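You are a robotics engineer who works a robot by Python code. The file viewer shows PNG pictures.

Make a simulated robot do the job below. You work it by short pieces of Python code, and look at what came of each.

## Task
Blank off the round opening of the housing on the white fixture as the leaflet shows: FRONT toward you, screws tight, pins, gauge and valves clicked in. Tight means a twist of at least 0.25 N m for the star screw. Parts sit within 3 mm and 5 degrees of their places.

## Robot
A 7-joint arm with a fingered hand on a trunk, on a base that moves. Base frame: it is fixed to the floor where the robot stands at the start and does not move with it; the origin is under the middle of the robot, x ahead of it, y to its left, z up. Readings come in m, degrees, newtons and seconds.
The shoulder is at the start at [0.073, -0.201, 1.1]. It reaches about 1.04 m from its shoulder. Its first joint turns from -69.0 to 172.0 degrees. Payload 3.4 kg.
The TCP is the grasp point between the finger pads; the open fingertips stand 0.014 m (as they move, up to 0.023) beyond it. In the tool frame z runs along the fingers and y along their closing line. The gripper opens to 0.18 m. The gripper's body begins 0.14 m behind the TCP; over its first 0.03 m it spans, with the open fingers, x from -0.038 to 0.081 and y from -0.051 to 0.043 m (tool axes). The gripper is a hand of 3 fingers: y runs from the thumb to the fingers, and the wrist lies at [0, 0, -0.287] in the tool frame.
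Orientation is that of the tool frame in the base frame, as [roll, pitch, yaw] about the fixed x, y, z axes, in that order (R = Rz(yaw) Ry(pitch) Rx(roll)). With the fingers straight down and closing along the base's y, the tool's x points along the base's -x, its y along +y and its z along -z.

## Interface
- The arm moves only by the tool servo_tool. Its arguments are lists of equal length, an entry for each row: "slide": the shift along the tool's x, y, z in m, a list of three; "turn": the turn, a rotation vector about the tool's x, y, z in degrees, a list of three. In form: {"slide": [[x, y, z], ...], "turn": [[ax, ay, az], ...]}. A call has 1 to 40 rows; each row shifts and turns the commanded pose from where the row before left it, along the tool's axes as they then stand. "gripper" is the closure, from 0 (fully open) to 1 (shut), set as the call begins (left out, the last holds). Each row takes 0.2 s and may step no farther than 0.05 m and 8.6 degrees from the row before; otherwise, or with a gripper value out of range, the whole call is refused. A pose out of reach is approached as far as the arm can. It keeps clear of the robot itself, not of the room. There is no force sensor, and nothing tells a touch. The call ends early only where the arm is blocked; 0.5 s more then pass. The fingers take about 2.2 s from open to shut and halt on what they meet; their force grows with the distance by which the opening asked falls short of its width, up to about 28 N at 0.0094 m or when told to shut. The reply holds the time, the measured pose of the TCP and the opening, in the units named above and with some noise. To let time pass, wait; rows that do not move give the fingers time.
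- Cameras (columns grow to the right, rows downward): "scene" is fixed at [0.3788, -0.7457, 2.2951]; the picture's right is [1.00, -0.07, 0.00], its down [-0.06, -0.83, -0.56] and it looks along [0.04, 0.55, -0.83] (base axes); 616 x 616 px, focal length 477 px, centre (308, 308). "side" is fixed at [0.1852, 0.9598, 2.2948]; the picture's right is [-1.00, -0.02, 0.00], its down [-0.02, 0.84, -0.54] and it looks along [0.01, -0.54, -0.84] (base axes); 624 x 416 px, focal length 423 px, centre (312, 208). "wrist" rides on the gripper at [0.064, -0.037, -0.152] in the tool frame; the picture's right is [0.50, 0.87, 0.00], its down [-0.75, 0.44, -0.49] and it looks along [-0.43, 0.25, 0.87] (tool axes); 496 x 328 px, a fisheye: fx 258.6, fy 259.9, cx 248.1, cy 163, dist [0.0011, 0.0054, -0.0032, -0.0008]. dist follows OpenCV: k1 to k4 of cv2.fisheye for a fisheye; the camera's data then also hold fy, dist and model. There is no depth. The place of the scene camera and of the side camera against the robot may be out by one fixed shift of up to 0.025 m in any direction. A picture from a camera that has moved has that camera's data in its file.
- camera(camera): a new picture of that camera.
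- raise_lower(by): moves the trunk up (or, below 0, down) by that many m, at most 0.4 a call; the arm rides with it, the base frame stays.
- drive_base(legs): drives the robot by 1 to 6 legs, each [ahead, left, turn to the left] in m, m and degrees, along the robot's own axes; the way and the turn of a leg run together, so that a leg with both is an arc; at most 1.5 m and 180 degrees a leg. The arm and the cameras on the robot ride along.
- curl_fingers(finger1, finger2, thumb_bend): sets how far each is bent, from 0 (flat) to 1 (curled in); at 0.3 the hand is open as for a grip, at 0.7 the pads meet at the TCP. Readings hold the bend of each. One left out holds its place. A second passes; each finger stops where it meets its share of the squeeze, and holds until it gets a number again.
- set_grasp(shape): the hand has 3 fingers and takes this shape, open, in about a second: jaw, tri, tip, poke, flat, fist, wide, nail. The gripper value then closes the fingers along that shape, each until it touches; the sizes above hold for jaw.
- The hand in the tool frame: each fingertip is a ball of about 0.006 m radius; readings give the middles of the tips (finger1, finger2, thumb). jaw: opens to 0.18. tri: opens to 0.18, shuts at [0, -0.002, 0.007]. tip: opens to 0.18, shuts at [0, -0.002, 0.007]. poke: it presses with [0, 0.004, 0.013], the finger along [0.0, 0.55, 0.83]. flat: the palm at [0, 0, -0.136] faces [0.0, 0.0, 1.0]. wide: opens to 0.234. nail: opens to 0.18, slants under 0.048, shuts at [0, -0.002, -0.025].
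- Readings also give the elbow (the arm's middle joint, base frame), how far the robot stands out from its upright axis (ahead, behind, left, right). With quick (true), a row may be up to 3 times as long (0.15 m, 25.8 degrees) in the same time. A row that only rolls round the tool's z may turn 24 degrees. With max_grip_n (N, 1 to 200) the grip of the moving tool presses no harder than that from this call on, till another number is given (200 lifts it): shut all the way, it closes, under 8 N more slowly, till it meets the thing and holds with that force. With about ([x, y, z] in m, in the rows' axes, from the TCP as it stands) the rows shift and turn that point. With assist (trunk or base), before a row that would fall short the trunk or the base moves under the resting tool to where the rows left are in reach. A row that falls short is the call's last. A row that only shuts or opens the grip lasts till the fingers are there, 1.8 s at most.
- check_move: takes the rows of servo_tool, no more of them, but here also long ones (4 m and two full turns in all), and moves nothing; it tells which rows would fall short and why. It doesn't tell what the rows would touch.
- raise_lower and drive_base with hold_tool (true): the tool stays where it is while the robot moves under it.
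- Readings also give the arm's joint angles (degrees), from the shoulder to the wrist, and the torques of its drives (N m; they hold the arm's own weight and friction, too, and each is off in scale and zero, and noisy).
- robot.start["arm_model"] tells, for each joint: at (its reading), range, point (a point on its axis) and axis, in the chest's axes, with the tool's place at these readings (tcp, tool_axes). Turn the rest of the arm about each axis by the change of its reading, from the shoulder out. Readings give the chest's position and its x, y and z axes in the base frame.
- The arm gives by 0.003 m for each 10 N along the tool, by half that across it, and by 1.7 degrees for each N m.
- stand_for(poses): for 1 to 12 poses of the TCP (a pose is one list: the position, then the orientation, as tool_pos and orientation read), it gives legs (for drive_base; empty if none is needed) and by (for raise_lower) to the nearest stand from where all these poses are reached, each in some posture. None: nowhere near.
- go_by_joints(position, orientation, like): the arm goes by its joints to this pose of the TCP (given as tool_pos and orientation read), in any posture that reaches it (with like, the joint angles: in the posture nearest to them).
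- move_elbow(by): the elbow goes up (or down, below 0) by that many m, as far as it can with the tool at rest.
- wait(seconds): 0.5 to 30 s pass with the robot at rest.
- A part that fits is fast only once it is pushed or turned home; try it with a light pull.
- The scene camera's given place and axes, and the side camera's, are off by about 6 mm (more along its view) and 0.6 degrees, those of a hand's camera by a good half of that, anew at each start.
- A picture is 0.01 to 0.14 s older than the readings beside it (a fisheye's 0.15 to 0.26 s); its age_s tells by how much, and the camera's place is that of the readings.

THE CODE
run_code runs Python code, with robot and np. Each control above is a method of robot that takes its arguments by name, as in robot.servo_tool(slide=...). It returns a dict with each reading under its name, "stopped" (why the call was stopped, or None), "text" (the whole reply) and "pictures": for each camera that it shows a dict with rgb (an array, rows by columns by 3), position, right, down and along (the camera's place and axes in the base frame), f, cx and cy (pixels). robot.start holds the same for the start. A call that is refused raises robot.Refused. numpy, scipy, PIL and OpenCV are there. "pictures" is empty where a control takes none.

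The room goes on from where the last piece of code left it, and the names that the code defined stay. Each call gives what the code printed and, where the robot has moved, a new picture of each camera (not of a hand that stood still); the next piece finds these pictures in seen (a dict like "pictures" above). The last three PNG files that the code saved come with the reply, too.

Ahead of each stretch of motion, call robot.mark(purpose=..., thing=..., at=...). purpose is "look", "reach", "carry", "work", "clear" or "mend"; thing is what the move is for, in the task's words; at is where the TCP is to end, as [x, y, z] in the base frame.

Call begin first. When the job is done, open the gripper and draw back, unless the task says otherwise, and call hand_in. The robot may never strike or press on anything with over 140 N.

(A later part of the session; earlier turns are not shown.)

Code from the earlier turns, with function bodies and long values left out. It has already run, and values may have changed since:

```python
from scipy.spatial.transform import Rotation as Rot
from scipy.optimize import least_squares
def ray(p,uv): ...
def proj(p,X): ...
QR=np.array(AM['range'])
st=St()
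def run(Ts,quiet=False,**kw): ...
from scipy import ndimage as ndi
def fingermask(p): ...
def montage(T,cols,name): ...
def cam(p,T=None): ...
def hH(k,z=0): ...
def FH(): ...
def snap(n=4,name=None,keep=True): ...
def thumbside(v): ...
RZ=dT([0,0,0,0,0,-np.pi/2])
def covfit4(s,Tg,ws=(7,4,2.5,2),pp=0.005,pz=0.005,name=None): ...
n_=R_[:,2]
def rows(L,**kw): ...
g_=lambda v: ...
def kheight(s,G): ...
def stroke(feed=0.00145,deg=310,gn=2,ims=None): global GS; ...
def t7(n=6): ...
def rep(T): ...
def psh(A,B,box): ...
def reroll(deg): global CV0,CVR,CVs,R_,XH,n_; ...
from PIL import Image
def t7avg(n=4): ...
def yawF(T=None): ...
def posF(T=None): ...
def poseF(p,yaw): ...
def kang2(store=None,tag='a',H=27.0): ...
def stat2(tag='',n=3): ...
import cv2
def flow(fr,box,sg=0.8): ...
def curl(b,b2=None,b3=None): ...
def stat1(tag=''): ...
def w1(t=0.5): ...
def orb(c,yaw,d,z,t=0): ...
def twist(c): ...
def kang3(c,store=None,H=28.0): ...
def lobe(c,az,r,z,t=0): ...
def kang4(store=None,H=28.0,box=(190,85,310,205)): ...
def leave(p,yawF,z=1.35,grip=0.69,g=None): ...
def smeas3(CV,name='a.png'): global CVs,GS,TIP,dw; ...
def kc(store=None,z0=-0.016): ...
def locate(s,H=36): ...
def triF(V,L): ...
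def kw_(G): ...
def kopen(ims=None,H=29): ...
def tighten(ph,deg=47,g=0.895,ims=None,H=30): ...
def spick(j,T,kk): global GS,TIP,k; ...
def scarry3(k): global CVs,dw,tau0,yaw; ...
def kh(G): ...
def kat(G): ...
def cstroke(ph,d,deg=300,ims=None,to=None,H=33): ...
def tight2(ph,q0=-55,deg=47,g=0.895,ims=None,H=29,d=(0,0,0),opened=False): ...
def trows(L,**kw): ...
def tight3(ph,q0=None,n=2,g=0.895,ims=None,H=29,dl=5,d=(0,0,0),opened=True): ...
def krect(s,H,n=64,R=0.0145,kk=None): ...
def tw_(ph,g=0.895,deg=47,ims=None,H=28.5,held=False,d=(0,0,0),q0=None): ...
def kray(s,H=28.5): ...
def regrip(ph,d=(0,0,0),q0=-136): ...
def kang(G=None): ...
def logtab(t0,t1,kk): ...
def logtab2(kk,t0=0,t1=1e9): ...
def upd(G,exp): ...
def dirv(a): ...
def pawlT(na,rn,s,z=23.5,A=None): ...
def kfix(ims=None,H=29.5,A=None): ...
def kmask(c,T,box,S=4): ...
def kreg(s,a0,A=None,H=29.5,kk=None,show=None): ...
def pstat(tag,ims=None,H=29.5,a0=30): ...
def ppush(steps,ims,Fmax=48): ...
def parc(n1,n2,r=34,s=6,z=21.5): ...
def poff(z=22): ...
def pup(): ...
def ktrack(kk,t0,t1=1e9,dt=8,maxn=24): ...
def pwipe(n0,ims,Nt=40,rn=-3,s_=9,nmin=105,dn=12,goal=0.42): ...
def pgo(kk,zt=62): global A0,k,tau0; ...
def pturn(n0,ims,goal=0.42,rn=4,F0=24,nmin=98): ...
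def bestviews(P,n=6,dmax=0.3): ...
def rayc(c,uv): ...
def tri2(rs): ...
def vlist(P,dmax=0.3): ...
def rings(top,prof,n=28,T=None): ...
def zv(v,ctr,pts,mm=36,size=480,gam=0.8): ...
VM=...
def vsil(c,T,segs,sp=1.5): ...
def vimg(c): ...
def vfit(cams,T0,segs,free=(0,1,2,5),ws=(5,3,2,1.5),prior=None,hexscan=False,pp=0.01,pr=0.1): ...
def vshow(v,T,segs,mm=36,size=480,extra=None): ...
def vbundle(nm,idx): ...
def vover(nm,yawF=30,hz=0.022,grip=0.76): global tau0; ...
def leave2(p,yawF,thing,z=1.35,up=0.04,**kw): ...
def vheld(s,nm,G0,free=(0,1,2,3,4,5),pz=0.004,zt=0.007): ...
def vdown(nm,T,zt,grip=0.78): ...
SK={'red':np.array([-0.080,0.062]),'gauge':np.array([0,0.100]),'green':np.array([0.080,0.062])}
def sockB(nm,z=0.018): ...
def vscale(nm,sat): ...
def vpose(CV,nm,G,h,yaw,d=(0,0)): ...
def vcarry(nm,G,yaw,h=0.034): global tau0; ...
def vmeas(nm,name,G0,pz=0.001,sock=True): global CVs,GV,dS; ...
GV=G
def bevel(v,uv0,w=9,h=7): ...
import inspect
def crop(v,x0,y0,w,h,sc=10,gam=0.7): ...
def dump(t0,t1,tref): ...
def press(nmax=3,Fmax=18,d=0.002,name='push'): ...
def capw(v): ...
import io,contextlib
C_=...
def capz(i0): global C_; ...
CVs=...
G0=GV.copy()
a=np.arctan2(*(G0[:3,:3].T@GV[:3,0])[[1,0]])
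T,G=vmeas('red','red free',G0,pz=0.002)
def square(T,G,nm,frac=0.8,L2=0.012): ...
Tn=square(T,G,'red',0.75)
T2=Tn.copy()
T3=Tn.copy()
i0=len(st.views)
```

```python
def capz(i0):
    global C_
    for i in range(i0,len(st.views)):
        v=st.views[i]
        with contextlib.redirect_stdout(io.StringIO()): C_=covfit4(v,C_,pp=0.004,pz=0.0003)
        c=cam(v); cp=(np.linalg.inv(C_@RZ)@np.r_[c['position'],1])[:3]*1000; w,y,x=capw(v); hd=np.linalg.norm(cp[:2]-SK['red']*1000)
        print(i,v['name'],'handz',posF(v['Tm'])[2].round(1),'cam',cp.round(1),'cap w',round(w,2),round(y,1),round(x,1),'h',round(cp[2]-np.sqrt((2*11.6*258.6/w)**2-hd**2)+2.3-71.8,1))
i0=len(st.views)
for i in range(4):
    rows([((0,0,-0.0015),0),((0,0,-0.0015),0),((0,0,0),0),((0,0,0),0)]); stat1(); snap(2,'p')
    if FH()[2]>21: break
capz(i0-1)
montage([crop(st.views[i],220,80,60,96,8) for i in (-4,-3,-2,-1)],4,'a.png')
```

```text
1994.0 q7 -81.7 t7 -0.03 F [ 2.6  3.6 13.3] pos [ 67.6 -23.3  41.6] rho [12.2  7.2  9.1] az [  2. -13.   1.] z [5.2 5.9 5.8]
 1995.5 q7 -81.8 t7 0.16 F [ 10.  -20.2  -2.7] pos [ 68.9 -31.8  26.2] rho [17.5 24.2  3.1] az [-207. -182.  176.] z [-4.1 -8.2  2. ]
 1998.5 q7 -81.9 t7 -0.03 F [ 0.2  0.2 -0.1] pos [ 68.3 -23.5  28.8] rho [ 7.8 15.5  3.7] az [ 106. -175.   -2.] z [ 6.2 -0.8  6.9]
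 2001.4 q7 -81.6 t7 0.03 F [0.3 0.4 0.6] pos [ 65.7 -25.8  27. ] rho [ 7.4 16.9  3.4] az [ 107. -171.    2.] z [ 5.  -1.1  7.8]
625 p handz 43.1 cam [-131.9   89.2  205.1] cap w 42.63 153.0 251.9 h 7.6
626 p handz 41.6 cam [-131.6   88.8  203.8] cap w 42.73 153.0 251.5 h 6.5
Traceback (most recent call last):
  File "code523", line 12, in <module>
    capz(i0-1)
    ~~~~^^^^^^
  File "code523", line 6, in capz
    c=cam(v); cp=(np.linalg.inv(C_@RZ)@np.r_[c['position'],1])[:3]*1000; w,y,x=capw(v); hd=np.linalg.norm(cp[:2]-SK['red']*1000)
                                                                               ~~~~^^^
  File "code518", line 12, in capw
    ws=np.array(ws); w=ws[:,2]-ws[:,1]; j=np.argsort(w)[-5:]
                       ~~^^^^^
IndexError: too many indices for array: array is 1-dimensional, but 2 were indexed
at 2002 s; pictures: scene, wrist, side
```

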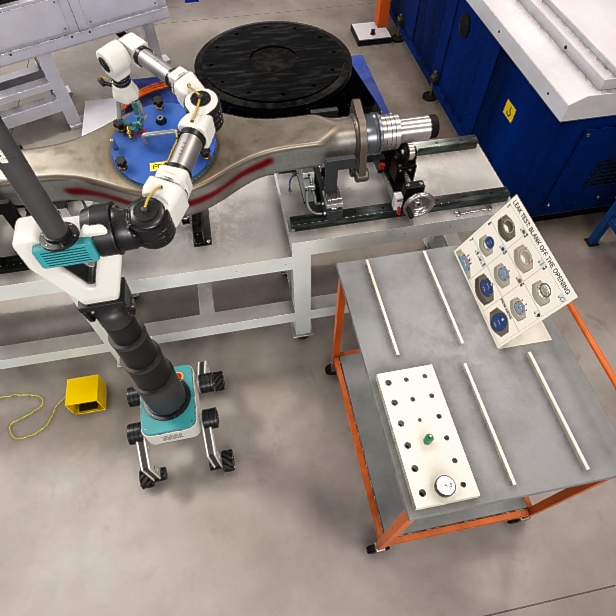

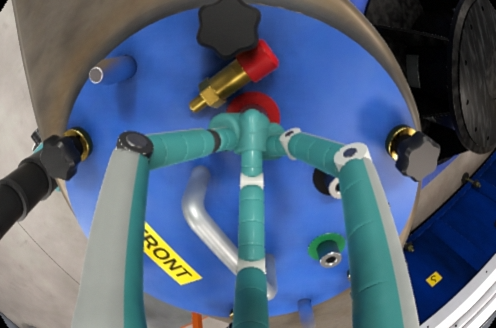

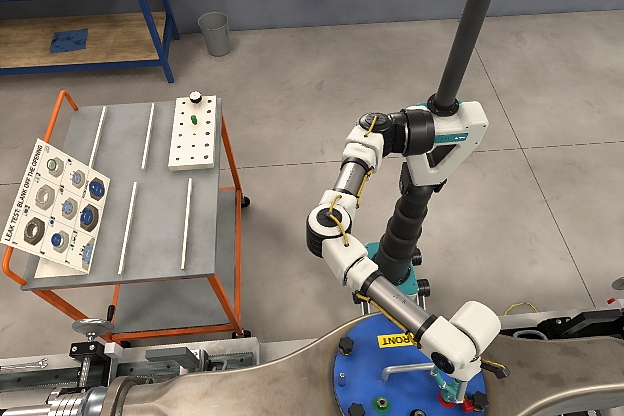

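```python
s=snap(5,'red lying'); print(len(st.views)-1, st.r['time_s'])
montage([crop(st.views[i],170,10,140,160,3) for i in (626,627,628,629)],4,'a.png')
Image.fromarray(crop(s,170,10,140,130,10,0.8)).save('b.png')
```

```text
630 2001.4
at 2005 s; pictures: a.png, b.png
```

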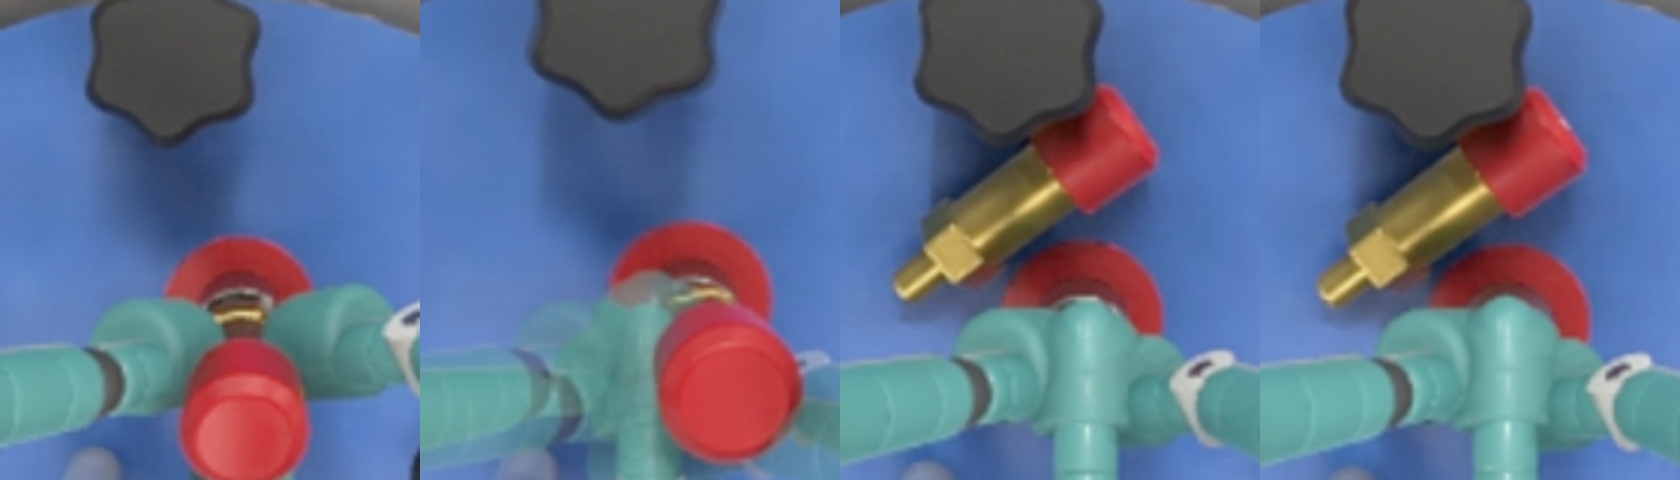

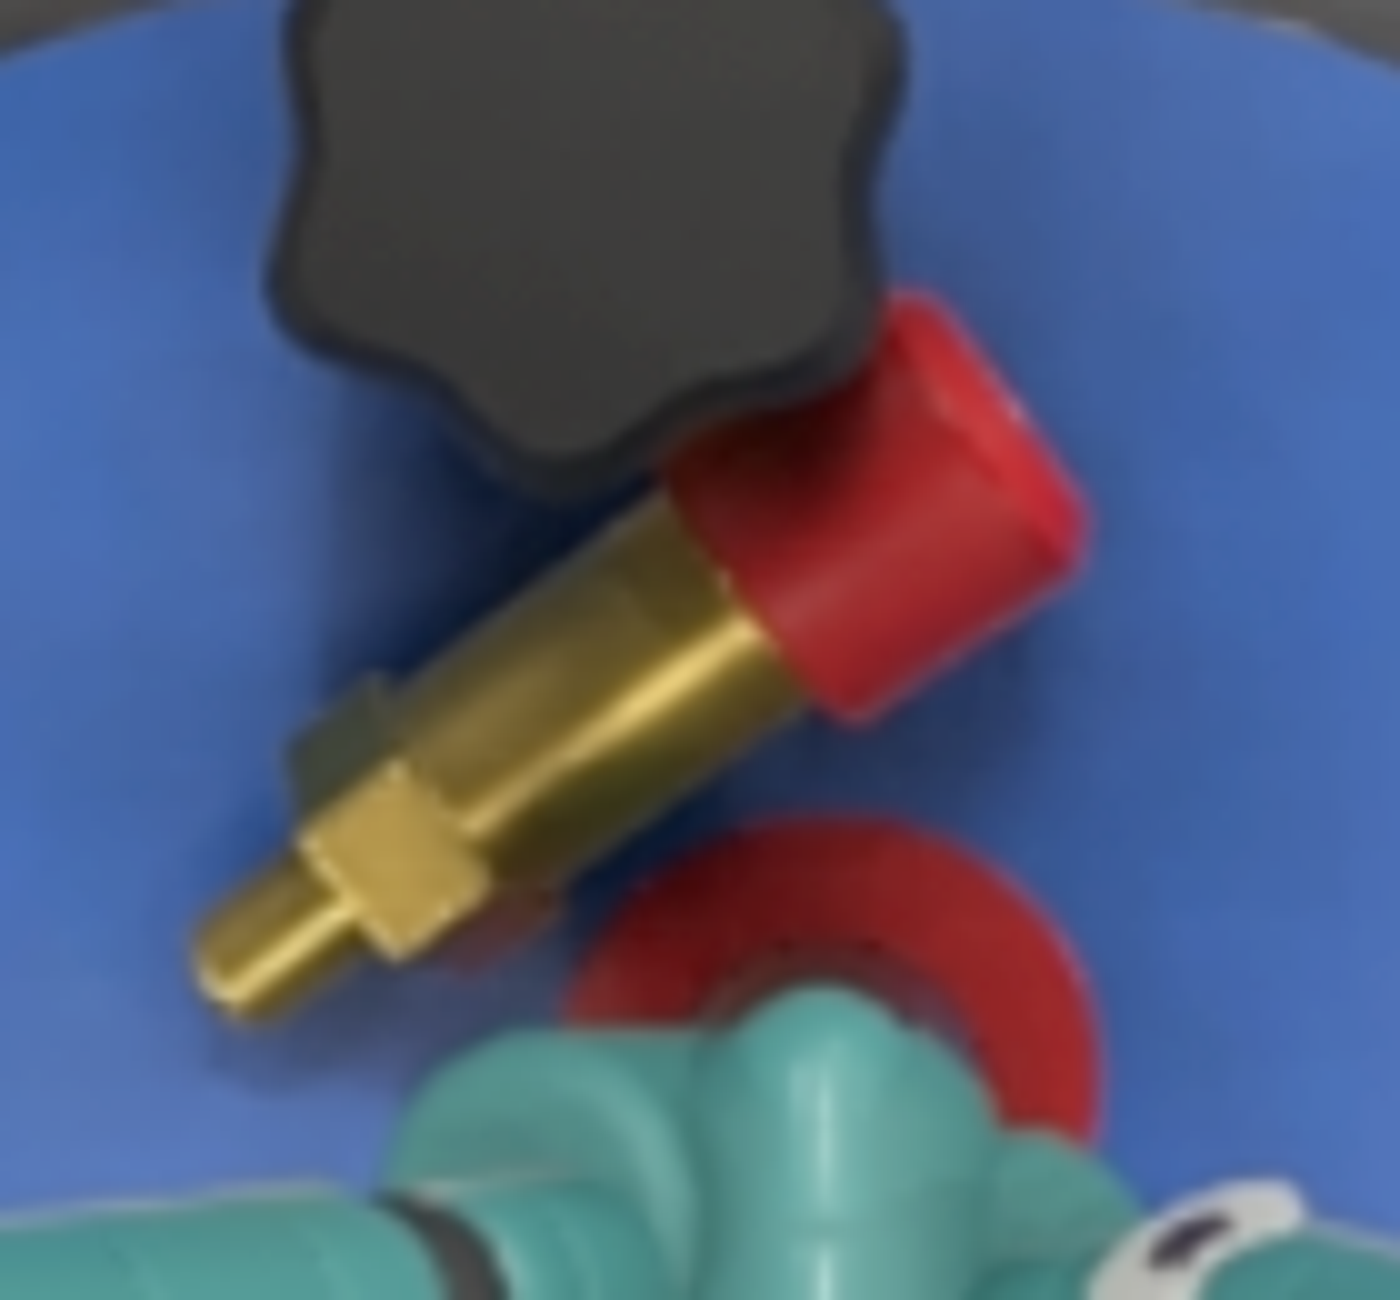

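```python
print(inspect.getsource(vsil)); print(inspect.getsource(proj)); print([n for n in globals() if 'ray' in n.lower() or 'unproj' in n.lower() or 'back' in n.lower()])
CVs=covfit4(s,CVs,pp=0.004,pz=0.0003); c=cam(s); CC=CVs@RZ; print((np.linalg.inv(CC)@np.r_[c['position'],1])*1000)
for kk in (1,3,5,7,9,11): print(kk,hH(kk))
```

```text
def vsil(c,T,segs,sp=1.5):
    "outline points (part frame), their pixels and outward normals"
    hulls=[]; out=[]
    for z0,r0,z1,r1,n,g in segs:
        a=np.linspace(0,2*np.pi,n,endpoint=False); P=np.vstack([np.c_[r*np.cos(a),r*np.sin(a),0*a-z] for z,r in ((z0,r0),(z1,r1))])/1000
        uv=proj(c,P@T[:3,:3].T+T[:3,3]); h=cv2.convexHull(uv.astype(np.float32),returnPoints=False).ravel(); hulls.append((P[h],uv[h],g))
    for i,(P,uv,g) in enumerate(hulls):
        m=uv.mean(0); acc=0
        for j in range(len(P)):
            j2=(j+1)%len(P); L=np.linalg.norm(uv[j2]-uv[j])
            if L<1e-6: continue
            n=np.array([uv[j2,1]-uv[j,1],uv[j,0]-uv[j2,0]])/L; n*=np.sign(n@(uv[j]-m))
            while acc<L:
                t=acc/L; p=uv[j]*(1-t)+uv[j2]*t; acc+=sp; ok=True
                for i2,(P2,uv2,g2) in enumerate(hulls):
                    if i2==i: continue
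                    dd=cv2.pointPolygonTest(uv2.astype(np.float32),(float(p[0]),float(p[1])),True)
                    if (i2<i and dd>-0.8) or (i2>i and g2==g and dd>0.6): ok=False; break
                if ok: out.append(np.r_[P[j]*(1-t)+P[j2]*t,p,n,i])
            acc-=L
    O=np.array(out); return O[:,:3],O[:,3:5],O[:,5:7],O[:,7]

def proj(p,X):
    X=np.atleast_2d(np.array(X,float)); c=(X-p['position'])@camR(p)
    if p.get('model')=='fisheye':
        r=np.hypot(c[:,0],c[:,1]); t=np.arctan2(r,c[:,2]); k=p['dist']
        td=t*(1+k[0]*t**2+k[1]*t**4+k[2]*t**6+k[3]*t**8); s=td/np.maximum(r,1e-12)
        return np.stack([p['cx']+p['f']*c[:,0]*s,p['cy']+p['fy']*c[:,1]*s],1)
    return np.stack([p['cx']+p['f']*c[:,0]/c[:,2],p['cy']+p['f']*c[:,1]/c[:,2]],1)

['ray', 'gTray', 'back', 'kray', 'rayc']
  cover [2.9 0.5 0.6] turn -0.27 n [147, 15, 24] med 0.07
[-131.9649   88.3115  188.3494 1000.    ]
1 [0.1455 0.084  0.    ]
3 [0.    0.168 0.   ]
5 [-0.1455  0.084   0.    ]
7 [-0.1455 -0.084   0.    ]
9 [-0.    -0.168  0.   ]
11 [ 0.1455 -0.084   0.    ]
at 2005 s; pictures: none, as the robot has not moved
```

```python
def segsR(p):
    rc,lc,rb,zh,rh,zf,rs,zs=p
    return [(0,rc-2.3,2.3,rc,36,0),(2.3,rc,lc,rc,36,0),(lc,rb,zh,rb,36,1),(zh,rh,zf,rh,6,1),(zf,rs,zs-1,rs,24,1),(zs-1,rs,zs,rs-1,24,1)]
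def lieT(x,p):
    "top x,y (mm), heading of the axis top->stem, spin; lies on cap rim and hex"
    rc,lc,rb,zh,rh,zf,rs,zs=p
    spin=x[3]; hh=rh*np.max(np.cos(np.radians(spin+np.arange(6)*60))); pit=np.arcsin((rc-hh)/(zf-lc))
    hd=np.radians(x[2]); d=np.array([np.cos(hd)*np.cos(pit),np.sin(hd)*np.cos(pit),-np.sin(pit)]); z=-d; xx=np.array([0,0,-1.])-z*(z@[0,0,-1.]); xx/=np.linalg.norm(xx)
    T=np.eye(4); T[:3,:3]=np.c_[xx,np.cross(z,xx),z]@Rot.from_euler('z',spin,degrees=True).as_matrix(); T[:3,3]=np.r_[x[0],x[1],rc+lc*np.sin(pit)]/1000; return T
def planept(c,uv,z):
    Ci=np.linalg.inv(CC); o=(Ci@np.r_[c['position'],1])[:3]; d=Ci[:3,:3]@np.ravel(ray(c,np.array(uv,float))); return (o+d*(z/1000-o[2])/d[2])*1000
px=lambda a,b:(170+a/10-0.5,10+b/10-0.5)
for nm_,q,z in [('top',(1000,415),12),('capb',(752,592),11.5),('hext',(465,800),10),('hexf',(370,870),9.5),('tip',(218,992),9)]: print(nm_,planept(c,px(*q),z).round(1))
```

```text
top [-118.6   96.5   12. ]
capb [-116.2   76.    11.5]
hext [-113.6   51.4   10. ]
hexf [-112.8   42.8    9.5]
tip [-111.1   28.2    9. ]
at 2005 s; pictures: none, as the robot has not moved
```

```python
def edgefit(c,Tf,Sf,x0,xs,ws=(3,2,1.5,1.5),prior=None,mask=None):
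    I=np.dstack([c['rgb'].astype(np.float32),2*(c['rgb'][...,2].astype(np.float32)-c['rgb'][...,0])]); fm=fingermask(c) if mask is None else mask; x=np.array(x0,float)
    for w in ws:
        T=Tf(x); sg=Sf(x); P,uv,N,si=vsil(c,T,sg,1.0); t=np.linspace(-w,w,21); U=uv[:,None]+N[:,None]*t[None,:,None]
        smp=lambda U:np.stack([ndi.map_coordinates(I[...,j],[U[...,1],U[...,0]],order=1,mode='nearest') for j in range(4)],-1)
        g=np.linalg.norm(smp(U+N[:,None]*.6)-smp(U-N[:,None]*.6),axis=-1); j=g.argmax(1); Wt=np.clip(g-0.7*g.max(1,keepdims=True),0,None)*(np.abs(t[None]-t[j][:,None])<1.3); te=(Wt*t).sum(1)/np.maximum(Wt.sum(1),1e-9)
        E=uv+N*te[:,None]; ok=(j>0)&(j<20)&(g.max(1)>6)&(ndi.map_coordinates(fm.astype(np.float32),[uv[:,1],uv[:,0]],order=0,cval=1)<0.5)
        P,E,N,si=P[ok],E[ok],N[ok],si[ok].astype(int); S0=np.array([q[:4] for q in sg],float)[si]; tt=(-P[:,2]*1000-S0[:,0])/(S0[:,2]-S0[:,0]); r0=S0[:,1]+tt*(S0[:,3]-S0[:,1]); ud=P[:,:2]*1000/r0[:,None]
        def f(y):
            S=np.array([q[:4] for q in Sf(y)],float)[si]; Q=np.c_[ud*(S[:,1]+tt*(S[:,3]-S[:,1]))[:,None],-(S[:,0]+tt*(S[:,2]-S[:,0]))]/1000; Ty=Tf(y)
            return np.r_[((proj(c,Q@Ty[:3,:3].T+Ty[:3,3])-E)*N).sum(1)/0.35,(y-x0)/xs,prior(y) if prior else []]
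        r=least_squares(f,x,loss='cauchy'); x=r.x
    edgefit.info=(len(P),round(float(np.median(np.abs(r.fun[:len(P)])))*.35,2)); return x
km=fingermask(c).astype(np.uint8).copy(); cv2.fillPoly(km,[np.array([px(250,0),px(250,330),px(560,520),px(700,440),px(890,380),px(920,0)]).round().astype(np.int32)],1)
best=[]
for sp in (0,15,30,45):
    x0=np.r_[-118.6,96.5,-83.7,sp, 11.6,20.5,8.6,45.5,11,55.5,4.5,68.7]
    x=edgefit(c,lambda y:CC@lieT(y[:4],y[4:]),lambda y:segsR(y[4:]),x0,np.r_[3,3,5,30,1,2,1,3,1,3,1,3],mask=km); print(sp,x.round(1),edgefit.info); best.append(x)
montage([vshow(s,CC@lieT(x[:4],x[4:]),segsR(x[4:]),45,900) for x in (best[0],best[2])],2,'a.png')
```

```text
0 [-118.7   97.3  -83.9   30.    11.6   20.8    8.9   45.6   10.8   54.2    4.5   69. ] (239, 0.12)
15 [-118.7   97.2  -83.9   30.    11.7   20.8    8.9   45.6   10.8   54.3    4.5   69. ] (238, 0.13)
code526:7: RuntimeWarning: invalid value encountered in arcsin
  spin=x[3]; hh=rh*np.max(np.cos(np.radians(spin+np.arange(6)*60))); pit=np.arcsin((rc-hh)/(zf-lc))
30 [-118.8   97.2  -83.9   30.    11.7   20.8    8.9   45.7   10.8   54.2    4.5   69. ] (238, 0.12)
45 [-118.7   97.2  -83.9   30.    11.7   20.8    8.9   45.6   10.8   54.3    4.5   69.1] (236, 0.13)
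at 2005 s; pictures: a.png
```

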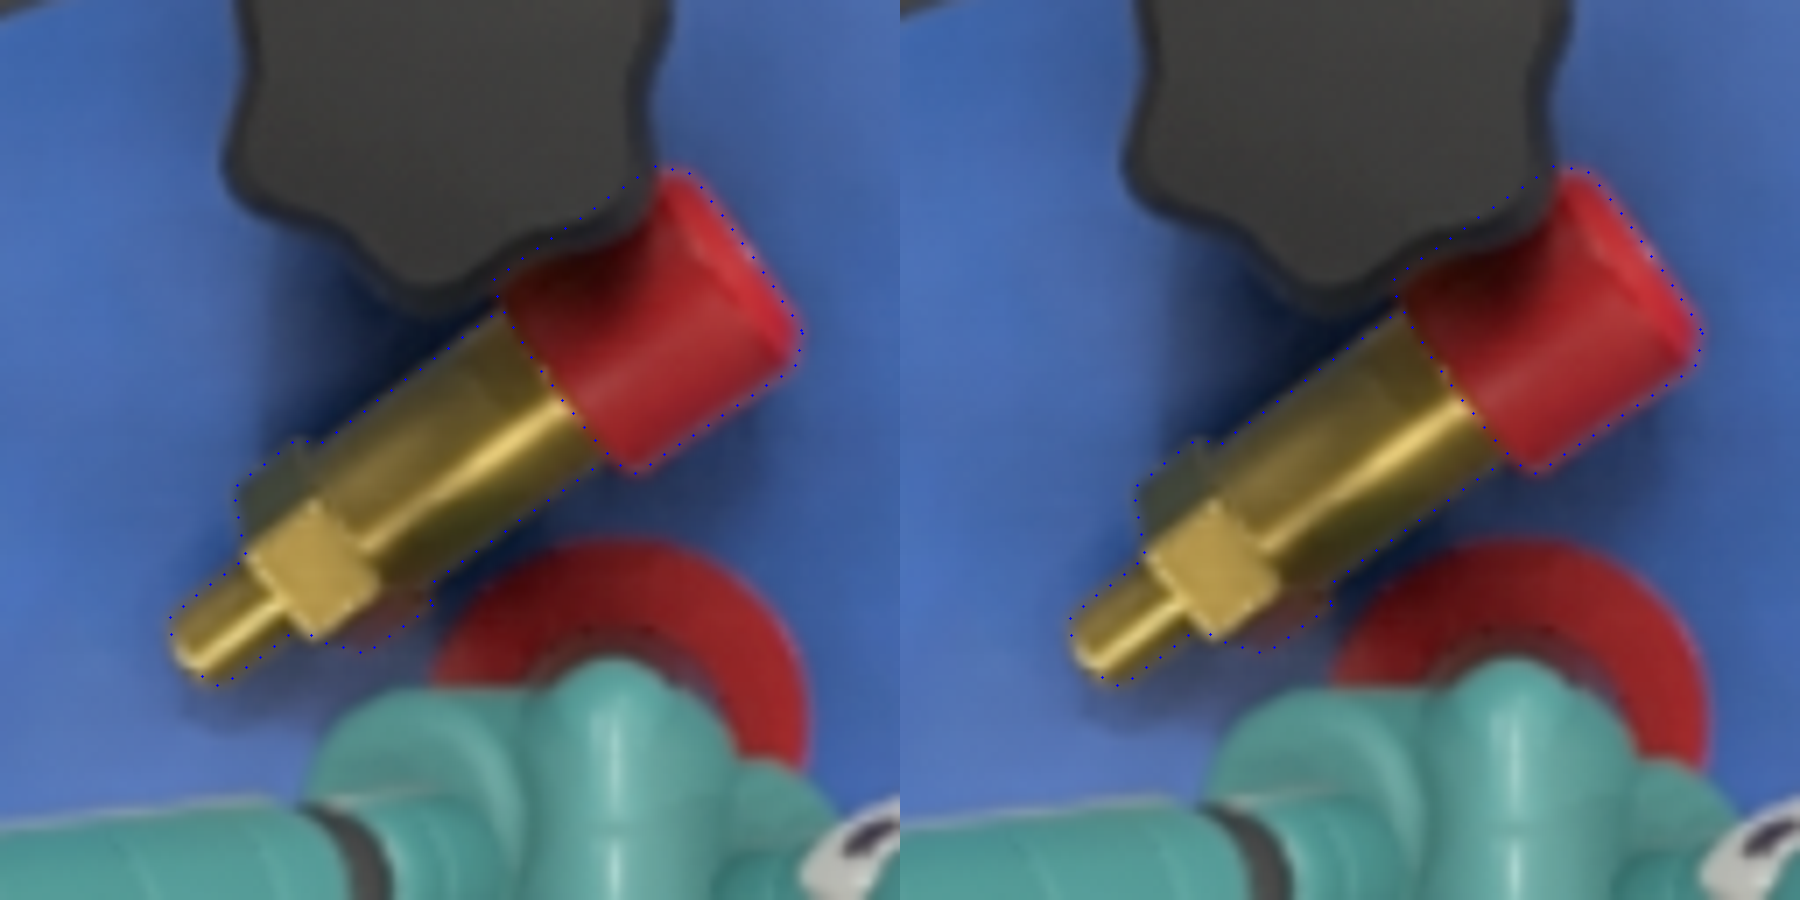

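```python
VP=best[0][4:].copy(); VL=best[0][:4].copy(); VM['red0']=VM['red']; VM['red']=segsR(VP)[:4]; VMF={'red':segsR(VP)}
for r in st.log:
    if 55<=r['time_s']<=101: print(r['time_s'],r['tool_pos'],r['orientation'] if 'orientation' in r else '',r.get('shape'),(np.array(r['fingertips'])*1000).round(0).tolist())
fs=[n for n,v in globals().items() if inspect.isfunction(v)]; print(fs)
```

```text
57.9 [0.106, 0.7344, 1.2008] [-167.8, -2.7, 19.4] jaw [[-21.0, -30.0, -14.0], [29.0, 6.0, -6.0], [0.0, 20.0, -6.0]]
64.0 [0.098, 0.7446, 1.2181] [141.0, 21.1, -92.3] jaw [[2.0, -12.0, 5.0], [15.0, 2.0, 1.0], [-1.0, 5.0, 5.0]]
77.1 [0.1445, 0.7071, 1.2112] [179.8, 18.1, -60.5] jaw [[25.0, 15.0, 8.0], [-26.0, 16.0, 7.0], [0.0, -30.0, 7.0]]
78.7 [0.1449, 0.7163, 1.1744] [179.8, 18.1, -60.0] jaw [[24.0, 14.0, 8.0], [-24.0, 14.0, 6.0], [0.0, -26.0, 8.0]]
79.5 [0.1437, 0.7171, 1.1715] [179.8, 18.1, -60.0] jaw [[24.0, 14.0, 8.0], [-24.0, 14.0, 6.0], [0.0, -26.0, 8.0]]
80.1 [0.1436, 0.7179, 1.1698] [179.8, 18.1, -60.0] jaw [[24.0, 14.0, 8.0], [-24.0, 14.0, 6.0], [0.0, -26.0, 8.0]]
80.7 [0.1442, 0.7193, 1.1682] [179.8, 18.1, -60.0] jaw [[24.0, 14.0, 8.0], [-24.0, 14.0, 6.0], [0.0, -26.0, 8.0]]
82.0 [0.1442, 0.7195, 1.167] [179.7, 18.3, -60.0] jaw [[24.0, 14.0, 8.0], [-24.0, 14.0, 6.0], [0.0, -26.0, 8.0]]
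82.9 [0.1443, 0.7174, 1.1661] [179.8, 18.2, -60.0] jaw [[19.0, 12.0, 7.0], [-16.0, 9.0, 6.0], [-0.0, -23.0, 7.0]]
83.8 [0.1441, 0.7177, 1.1664] [179.8, 18.3, -60.0] jaw [[14.0, 9.0, 8.0], [-16.0, 8.0, 7.0], [-0.0, -21.0, 6.0]]
85.9 [0.1439, 0.7164, 1.1733] [179.8, 18.2, -60.0] jaw [[8.0, 6.0, 6.0], [-8.0, 5.0, 6.0], [-0.0, -20.0, 7.0]]
90.4 [0.1448, 0.7131, 1.1878] [179.8, 18.2, -60.0] jaw [[6.0, 6.0, 6.0], [-8.0, 4.0, 5.0], [0.0, -21.0, 7.0]]
97.7 [0.1149, 0.7383, 1.2222] [129.3, -71.3, -143.9] jaw [[5.0, 5.0, 6.0], [-9.0, 3.0, 4.0], [0.0, -21.0, 7.0]]
100.0 [0.1179, 0.7382, 1.2101] [129.2, -71.4, -143.8] jaw [[5.0, 5.0, 6.0], [-9.0, 3.0, 4.0], [0.0, -21.0, 7.0]]
100.8 [0.1192, 0.7386, 1.2084] [129.2, -71.4, -143.8] jaw [[5.0, 5.0, 6.0], [-9.0, 3.0, 4.0], [0.0, -21.0, 7.0]]
['crop', 'avg', 'least_squares', 'camR', 'ray', 'proj', 'onz', 'tri', 'ls', 'ld', 'wc', 'adj', 'h2', 'f', 'pose', 'rodr', 'fk', 'chestT', 'toolT', 'draw', 'R2', 'F2B', 'B2F', 'mkT', 'cmdpose', 'show', 'leg_to', 'drive', 'snap', 'tipsat', 'rows_for', 'path', 'run', 'dev', 'move', 'chk', 'sync', 'ikfam', 'baseT', 'chest_at', 'iknear', 'rect', 'sample', 'fingermask', 'circ', 'blobc', 'tile', 'montage', 'camT', 'withT', 'dT', 'model', 'BA', 'fa', 'fb', 'vrect', 'stretch', 'cam', 'camc', 'shift', 'hold', 'simq', 'rob', 'hole', 'fitring', 'on_tool', 'pinpose', 'aim', 'toolpt', 'ringpts', 'flstate', 'jac', 'wrench', 'pnp', 'c2', 'b3', 'Rh', 'hpts', 'intoH', 'xroll', 'track', 'toFv', 'pintop', 'status', 'TH', 'inH', 'hH', 'regcam', 'a6', 'basis', 'circ3', 'd_poly', 'd_cyl', 'w12', 'd24', 'inT', 'pf', 'pinpts', 'arc3', 'pinT', 'w5', 's10', 'd10', 'pf2', 'crossT', 'rho', 'lying', 'w8', 'pf3', 'Fnow', 'sil', 'fitrev', 'drawrev', 'grid', 'fitpin', 'w11', 'ex', 'w9', 'hshift', 'FH', 'carry_pose', 'sweep', 'alignH',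 'gaskT', 'Tp', 'edges', 'fitplate', 'showT', 'gfit', 'about', 'onplane', 'levT', 'tipsG', 'gfix', 'g_', 'thumbside', 'hookT', 'HTr', 'chest_for', 'fixcams', 'pinrel', 'meanT', 'gGoal', 'gmeas', 'off', 'barT', 'cGoal', 'ikat', 'cfit', 'cmeas', 'cstep', 'ring', 'vT', 'brassch', 'wfit', 'Tat', 'wpts', 'zoomat', 'gTray', 'gFl', 'wover', 'FB', 'ballpts', 'wtool', 'whand', 'tocover', 'covfit', 'onC', 'inC', 'wtop', 'wcheck', 'covtrack', 'hC', 'wseat', 'moves', 'wpick', 'wcentre', 'wgrip', 'covfit4', 'wshow', 'wapproach', 'onpl', 'raiseto', 'holefit', 'wmask', 'wdown', 'wrelease', 'npick', 'ngrip', 'npress', 'wtop5', 'kpts', 'ksil', 'kimg', 'esearch', 'kfit', 'kdraw', 'kyaw', 'KT0', 'ktool', 'kphase', 'sover', 'sgrip', 'yaw_for', 'smask', 'washfit', 'sshow', 'scarry', 'slow', 'smeas', 'gap', 'sstate', 'ld_', 'spot', 'shiftof', 'px', 'lyingT', 'smodel', 'azel', 'fitshape', 'upright', 'relpose', 'hp', 'attip', 'wT', 'wpts2', 'blob', 'wring', 'labelref', 'labelfit', 'wm', 'fingerline', 'pp', 'KT', 'kt', 'kim', 'sover2', 'sdown', 'sclose', 'hubc', 'tipfit', 'sshow2', 'smeas2', 'scarry2', 'tipz', 'state', 'sil_pts', 'hull_d', 'mkG', 'tiltT', 'bshow', 'slift', 'kcheck', 'kpos', 'roll', 'rows', 'spin', 'knobF', 'kheight', 'stroke', 't7', 'rep', 'psh', 'reroll', 'kang', 't7avg', 'yawF', 'posF', 'poseF', 'kang2', 'stat2', 'flow', 'curl', 'stat1', 'w1', 'orb', 'twist', 'kang3', 'lobe', 'kang4', 'leave', 'smeas3', 'kc', 'cstroke', 'locate', 'triF', 'kw_', 'kopen', 'tighten', 'spick', 'scarry3', 'kh', 'kat', 'tight2', 'trows', 'tight3', 'krect', 'tw_', 'kray', 'regrip', 'logtab', 'logtab2', 'upd', 'dirv', 'pawlT', 'kfix', 'pstat', 'kmask', 'kreg', 'pgo', 'ppush', 'parc', 'pwipe', 'poff', 'pup', 'ktrack', 'pturn', 'bestviews', 'rayc', 'tri2', 'vlist', 'rings', 'zv', 'vsil', 'vimg', 'vfit',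 'vshow', 'vbundle', 'vover', 'leave2', 'vheld', 'vdown', 'sockB', 'vscale', 'vpose', 'vcarry', 'vmeas', 'bevel', 'dump', 'press', 'capw', 'capz', 'square', 'segsR', 'lieT', 'planept', 'edgefit']
at 2005 s; pictures: none, as the robot has not moved
```

```python
montage([np.clip(st.views[i]['rgb'],0,255).astype(np.uint8) for i in (32,34,35,36,37,38,39,40,41,42,43,56)],4,'a.png')
print([(i,v['name'],v['rd']['time_s']) for i,v in enumerate(st.views) if 'rd' in v and v['name'] and i>200 and i<420 and (i==0 or v['name']!=st.views[i-1].get('name'))])
```

```text
[(201, 'washers from above', 455.7), (202, 'over s1', 463.9), (203, 'at s1', 465.0), (204, 'grip s1', 467.3), (205, 's lifted', 469.3), (206, 's high', 478.8), (207, 's low', 480.2), (209, 's state', 484.3), (211, 'floor hi', 510.6), (212, 'floor mid', 515.3), (213, 'floor low', 516.5), (214, 'floor grip', 520.1), (215, 'floor lifted', 521.9), (216, 'screw over w5', 538.8), (217, 'screw at w5', 541.2), (218, 'screw in w5', 544.5), (219, 'released', 546.1), (220, 'washer hi', 561.3), (221, 'washer mid', 566.3), (222, 'washer pushed', 568.5), (223, 'washer flat', 568.5), (224, 'washer over', 570.2), (225, 'washer at', 571.3), (226, 'washer at2', 571.9), (227, 'grip w floor', 573.3), (228, 'w lifted floor', 575.3), (229, 'w high', 602.5), (231, 'w low', 604.0), (233, 'w down', 606.2), (234, 'w m', 611.3), (238, 'over s2', 624.8), (239, 'at s2', 626.1), (240, 'grip s2', 629.0), (241, 's lifted', 631.0), (242, 's meas', 639.7), (244, 's in', 643.5), (245, 'basket', 643.5), (246, 'basket2', 646.0), (247, 'basket3', 654.9), (248, 'basket4', 656.5), (252, 'over s2b', 665.3), (253, 'grip s2b', 668.0), (254, 's lifted', 670.0), (255, 's meas', 678.0), (258, 'k ', 681.6), (259, 'k in', 682.6), (266, 'k roll', 691.9), (268, 'k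 open', 696.7), (269, 'k shut', 698.1), (270, 'rode up', 698.1), (271, 'k open', 700.2), (272, 'k shut', 702.0), (273, 'k 30', 703.1), (274, 'k 120', 704.6), (275, 'k 300', 707.1), (276, 'k back', 711.5), (277, 'after stroke', 711.5), (278, 'k end', 717.2), (279, 'back', 721.8), (280, 'k end', 726.5), (281, 'back', 730.7), (282, 'k end', 735.7), (283, 'back', 740.3), (284, 'k p', 744.0), (287, 'k back', 753.9), (288, 'k low', 754.9), (289, 'k shut', 756.3), (290, 'k t', 763.7), (293, 'k open', 773.0), (294, 'roll check', 773.0), (295, 'k open', 773.8), (296, 'k shut', 775.7), (297, 'k t', 780.5), (302, 'k open', 793.2), (304, 'k shut', 796.2), (305, 'k a', 796.2), (318, 'tilt', 839.9), (319, 'k a', 844.0), (344, 'tilt', 963.7), (345, 'k a', 965.3), (347, 'p', 966.8), (351, 'tilt', 975.1), (352, 'k a', 981.3), (353, 'tilt', 981.3), (354, 'k a', 984.6), (358, 'tilt', 988.4), (359, 'p', 992.2), (368, 'over s3', 1027.0), (369, 'at s3', 1028.3), (370, 's lifted', 1031.7), (371, 's meas', 1042.8), (374, 'k in', 1047.9), (375, 'kc', 1047.9), (384, 'look', 1079.5), (385, 'tri', 1082.0), (387, 'kc', 1090.0), (404, 'ko', 1167.0), (405, 'tilt', 1167.0), (406, 'ko', 1170.1), (408, 'over s4', 1189.4), (409, 'at s4', 1190.6), (410, 's lifted', 1193.8), (411, 's meas', 1203.4), (413, 'kc', 1205.8), (417, 'ko', 1210.1), (419, 'kc', 1213.0)]
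at 2005 s; pictures: a.png
```

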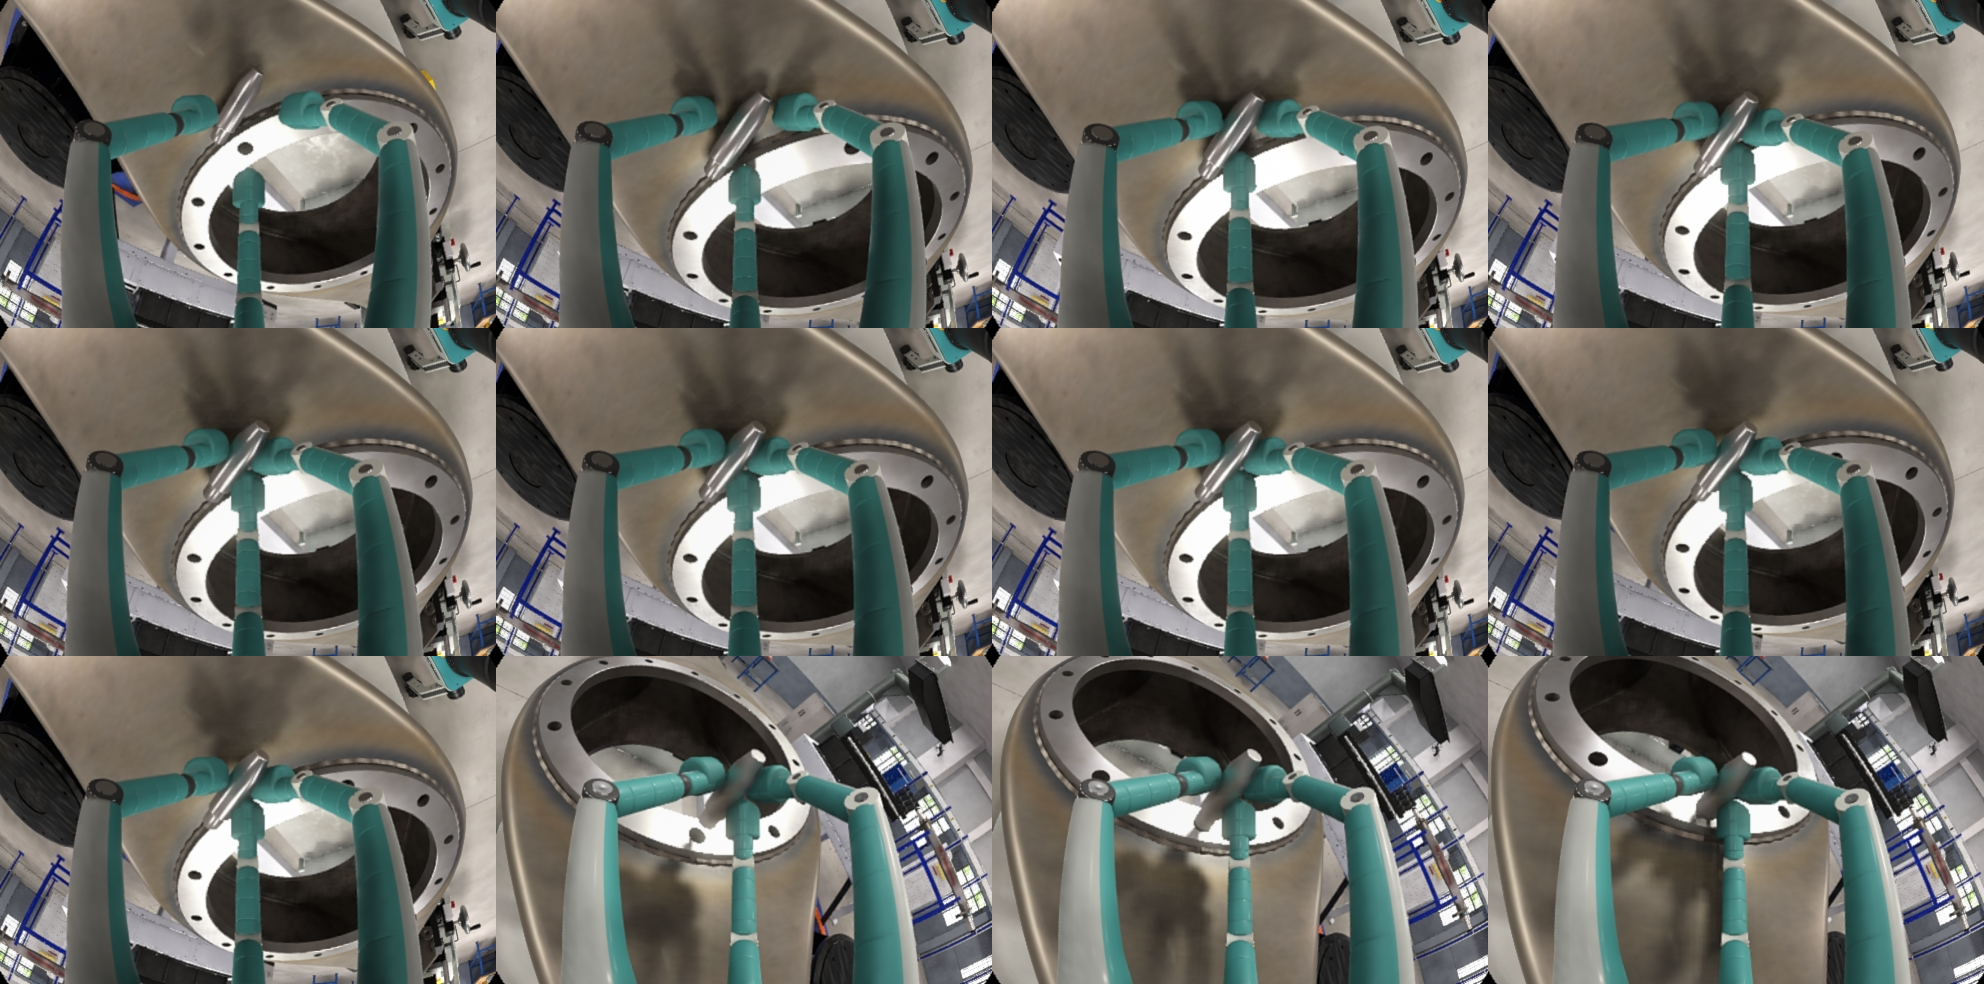

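```python
montage([np.clip(st.views[i]['rgb'],0,255).astype(np.uint8) for i in (212,213,214,215,216,217,218,603,604)],3,'a.png')
for i in (213,214,215,216,218,603,604): r=st.views[i]['rd']; print(i,r['orientation'],(np.array(r['fingertips'])*1000).round(0).tolist(),r.get('bend'),r.get('bends'))
print([k_ for k_ in st.r.keys()]); print(st.r['text'])
```

```text
213 [179.9, 0.2, 47.9] [[35.0, 19.0, 7.0], [-35.0, 20.0, 8.0], [-0.0, -42.0, 7.0]] [0.55, 0.55, 0.55] None
214 [179.9, 0.1, 47.9] [[14.0, 8.0, 6.0], [-15.0, 9.0, 6.0], [-1.0, -18.0, 6.0]] [0.66, 0.65, 0.64] None
215 [179.9, 0.1, 47.9] [[14.0, 8.0, 6.0], [-15.0, 9.0, 6.0], [-1.0, -18.0, 6.0]] [0.66, 0.65, 0.64] None
216 [-103.6, -0.5, -63.1] [[14.0, 8.0, 6.0], [-14.0, 9.0, 6.0], [0.0, -17.0, 6.0]] [0.66, 0.66, 0.65] None
218 [-103.6, -0.5, -63.1] [[14.0, 8.0, 6.0], [-14.0, 9.0, 6.0], [-1.0, -16.0, 6.0]] [0.66, 0.66, 0.65] None
603 [-179.9, 0.1, 36.5] [[24.0, 13.0, 7.0], [-24.0, 13.0, 7.0], [-0.0, -28.0, 7.0]] [0.61, 0.61, 0.6] None
604 [-179.9, 0.1, 36.5] [[22.0, 13.0, 7.0], [-23.0, 13.0, 7.0], [-1.0, -27.0, 7.0]] [0.61, 0.61, 0.61] None
['stopped', 'text', 'time_s', 'tool_pos', 'orientation', 'grip_width', 'shape', 'bend', 'fingertips', 'joint angles', 'joint torques', 'elbow', "joints allow a turn about the tool's z of", 'trunk travel left (down, up)', 'robot x, y, heading', 'stands out', 'chest position', 'chest axes', 'pictures']
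time_s: 2001.4
tool_pos: [-0.144, 0.7598, 1.2205]
orientation: [175.0, -12.8, 127.4]
grip_width: 0.0
shape: jaw
bend: [0.72, 0.77, 0.7]
fingertips: [[-0.0054, 0.005, 0.005], [0.0158, -0.006, -0.0011], [0.0001, -0.0034, 0.0078]]
joint angles: [101.9, 32.1, -92.2, 69.3, -89.0, 85.3, -81.6]
joint torques: [28.89, -2.66, 10.26, -0.71, 0.51, -0.28, 0.03]
elbow: [0.148, 0.4663, 1.4593]
joints allow a turn about the tool's z of: [250.0, -90.0]
trunk travel left (down, up): [-0.497, 0.045]
robot x, y, heading: [-0.1794, 0.0617, 98.0]
stands out: [0.728, 0.284, 0.268, 0.457]
chest position: [-0.1764, 0.0668, 1.391]
chest axes: [[-0.1365, 0.9906, -0.0048], [-0.9906, -0.1365, 0.0038], [0.0031, 0.0053, 1.0]]
at 2005 s; pictures: a.png
```

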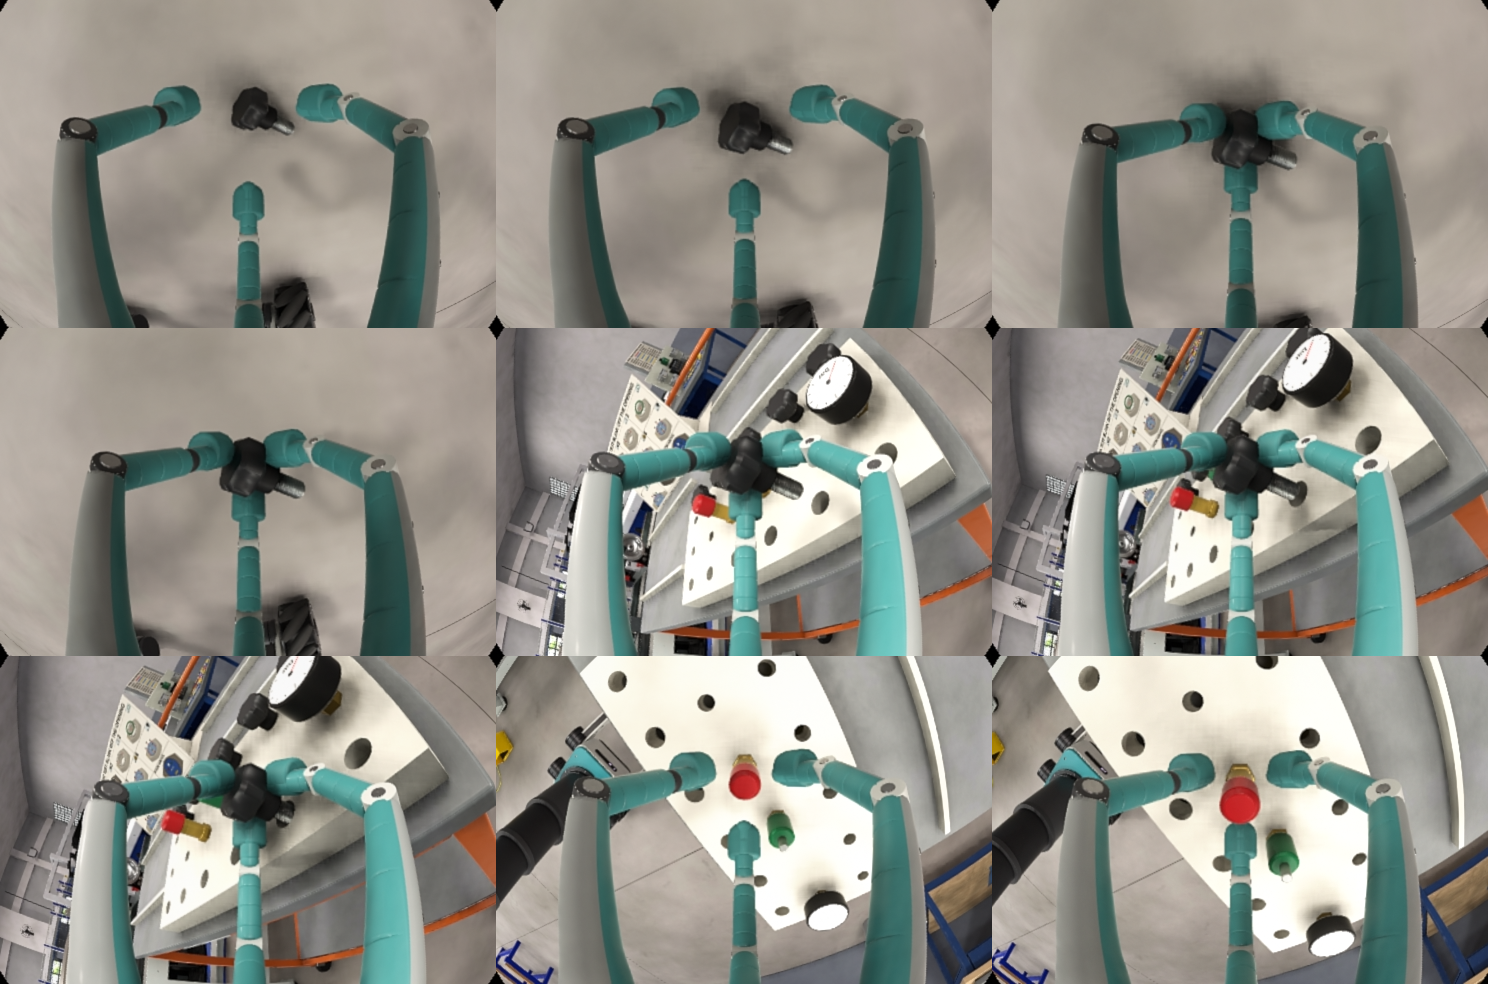

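```python
montage([cv2.resize(thumbside(st.views[i]).astype(np.uint8),None,fx=1.3,fy=1.3) for i in (604,606,215)],3,'a.png')
print([st.views[i]['rd']['fingertips'][2] for i in (604,606,215)])
print(np.array(robot.start['arm_model']['joints'] if 'joints' in robot.start['arm_model'] else 0) if False else [ (j['range']) for j in (robot.start['arm_model']['joints'] if isinstance(robot.start['arm_model'],dict) and 'joints' in robot.start['arm_model'] else [])])
print(QR)
```

```text
[[-0.0006, -0.0271, 0.0074], [-0.0002, -0.0123, 0.0074], [-0.0007, -0.0177, 0.0057]]
[]
[[ -66.  170.]
 [ -23.  147.]
 [-147.  147.]
 [   2.  144.]
 [-164.  164.]
 [-115.  115.]
 [-172.  172.]]
at 2005 s; pictures: a.png
```

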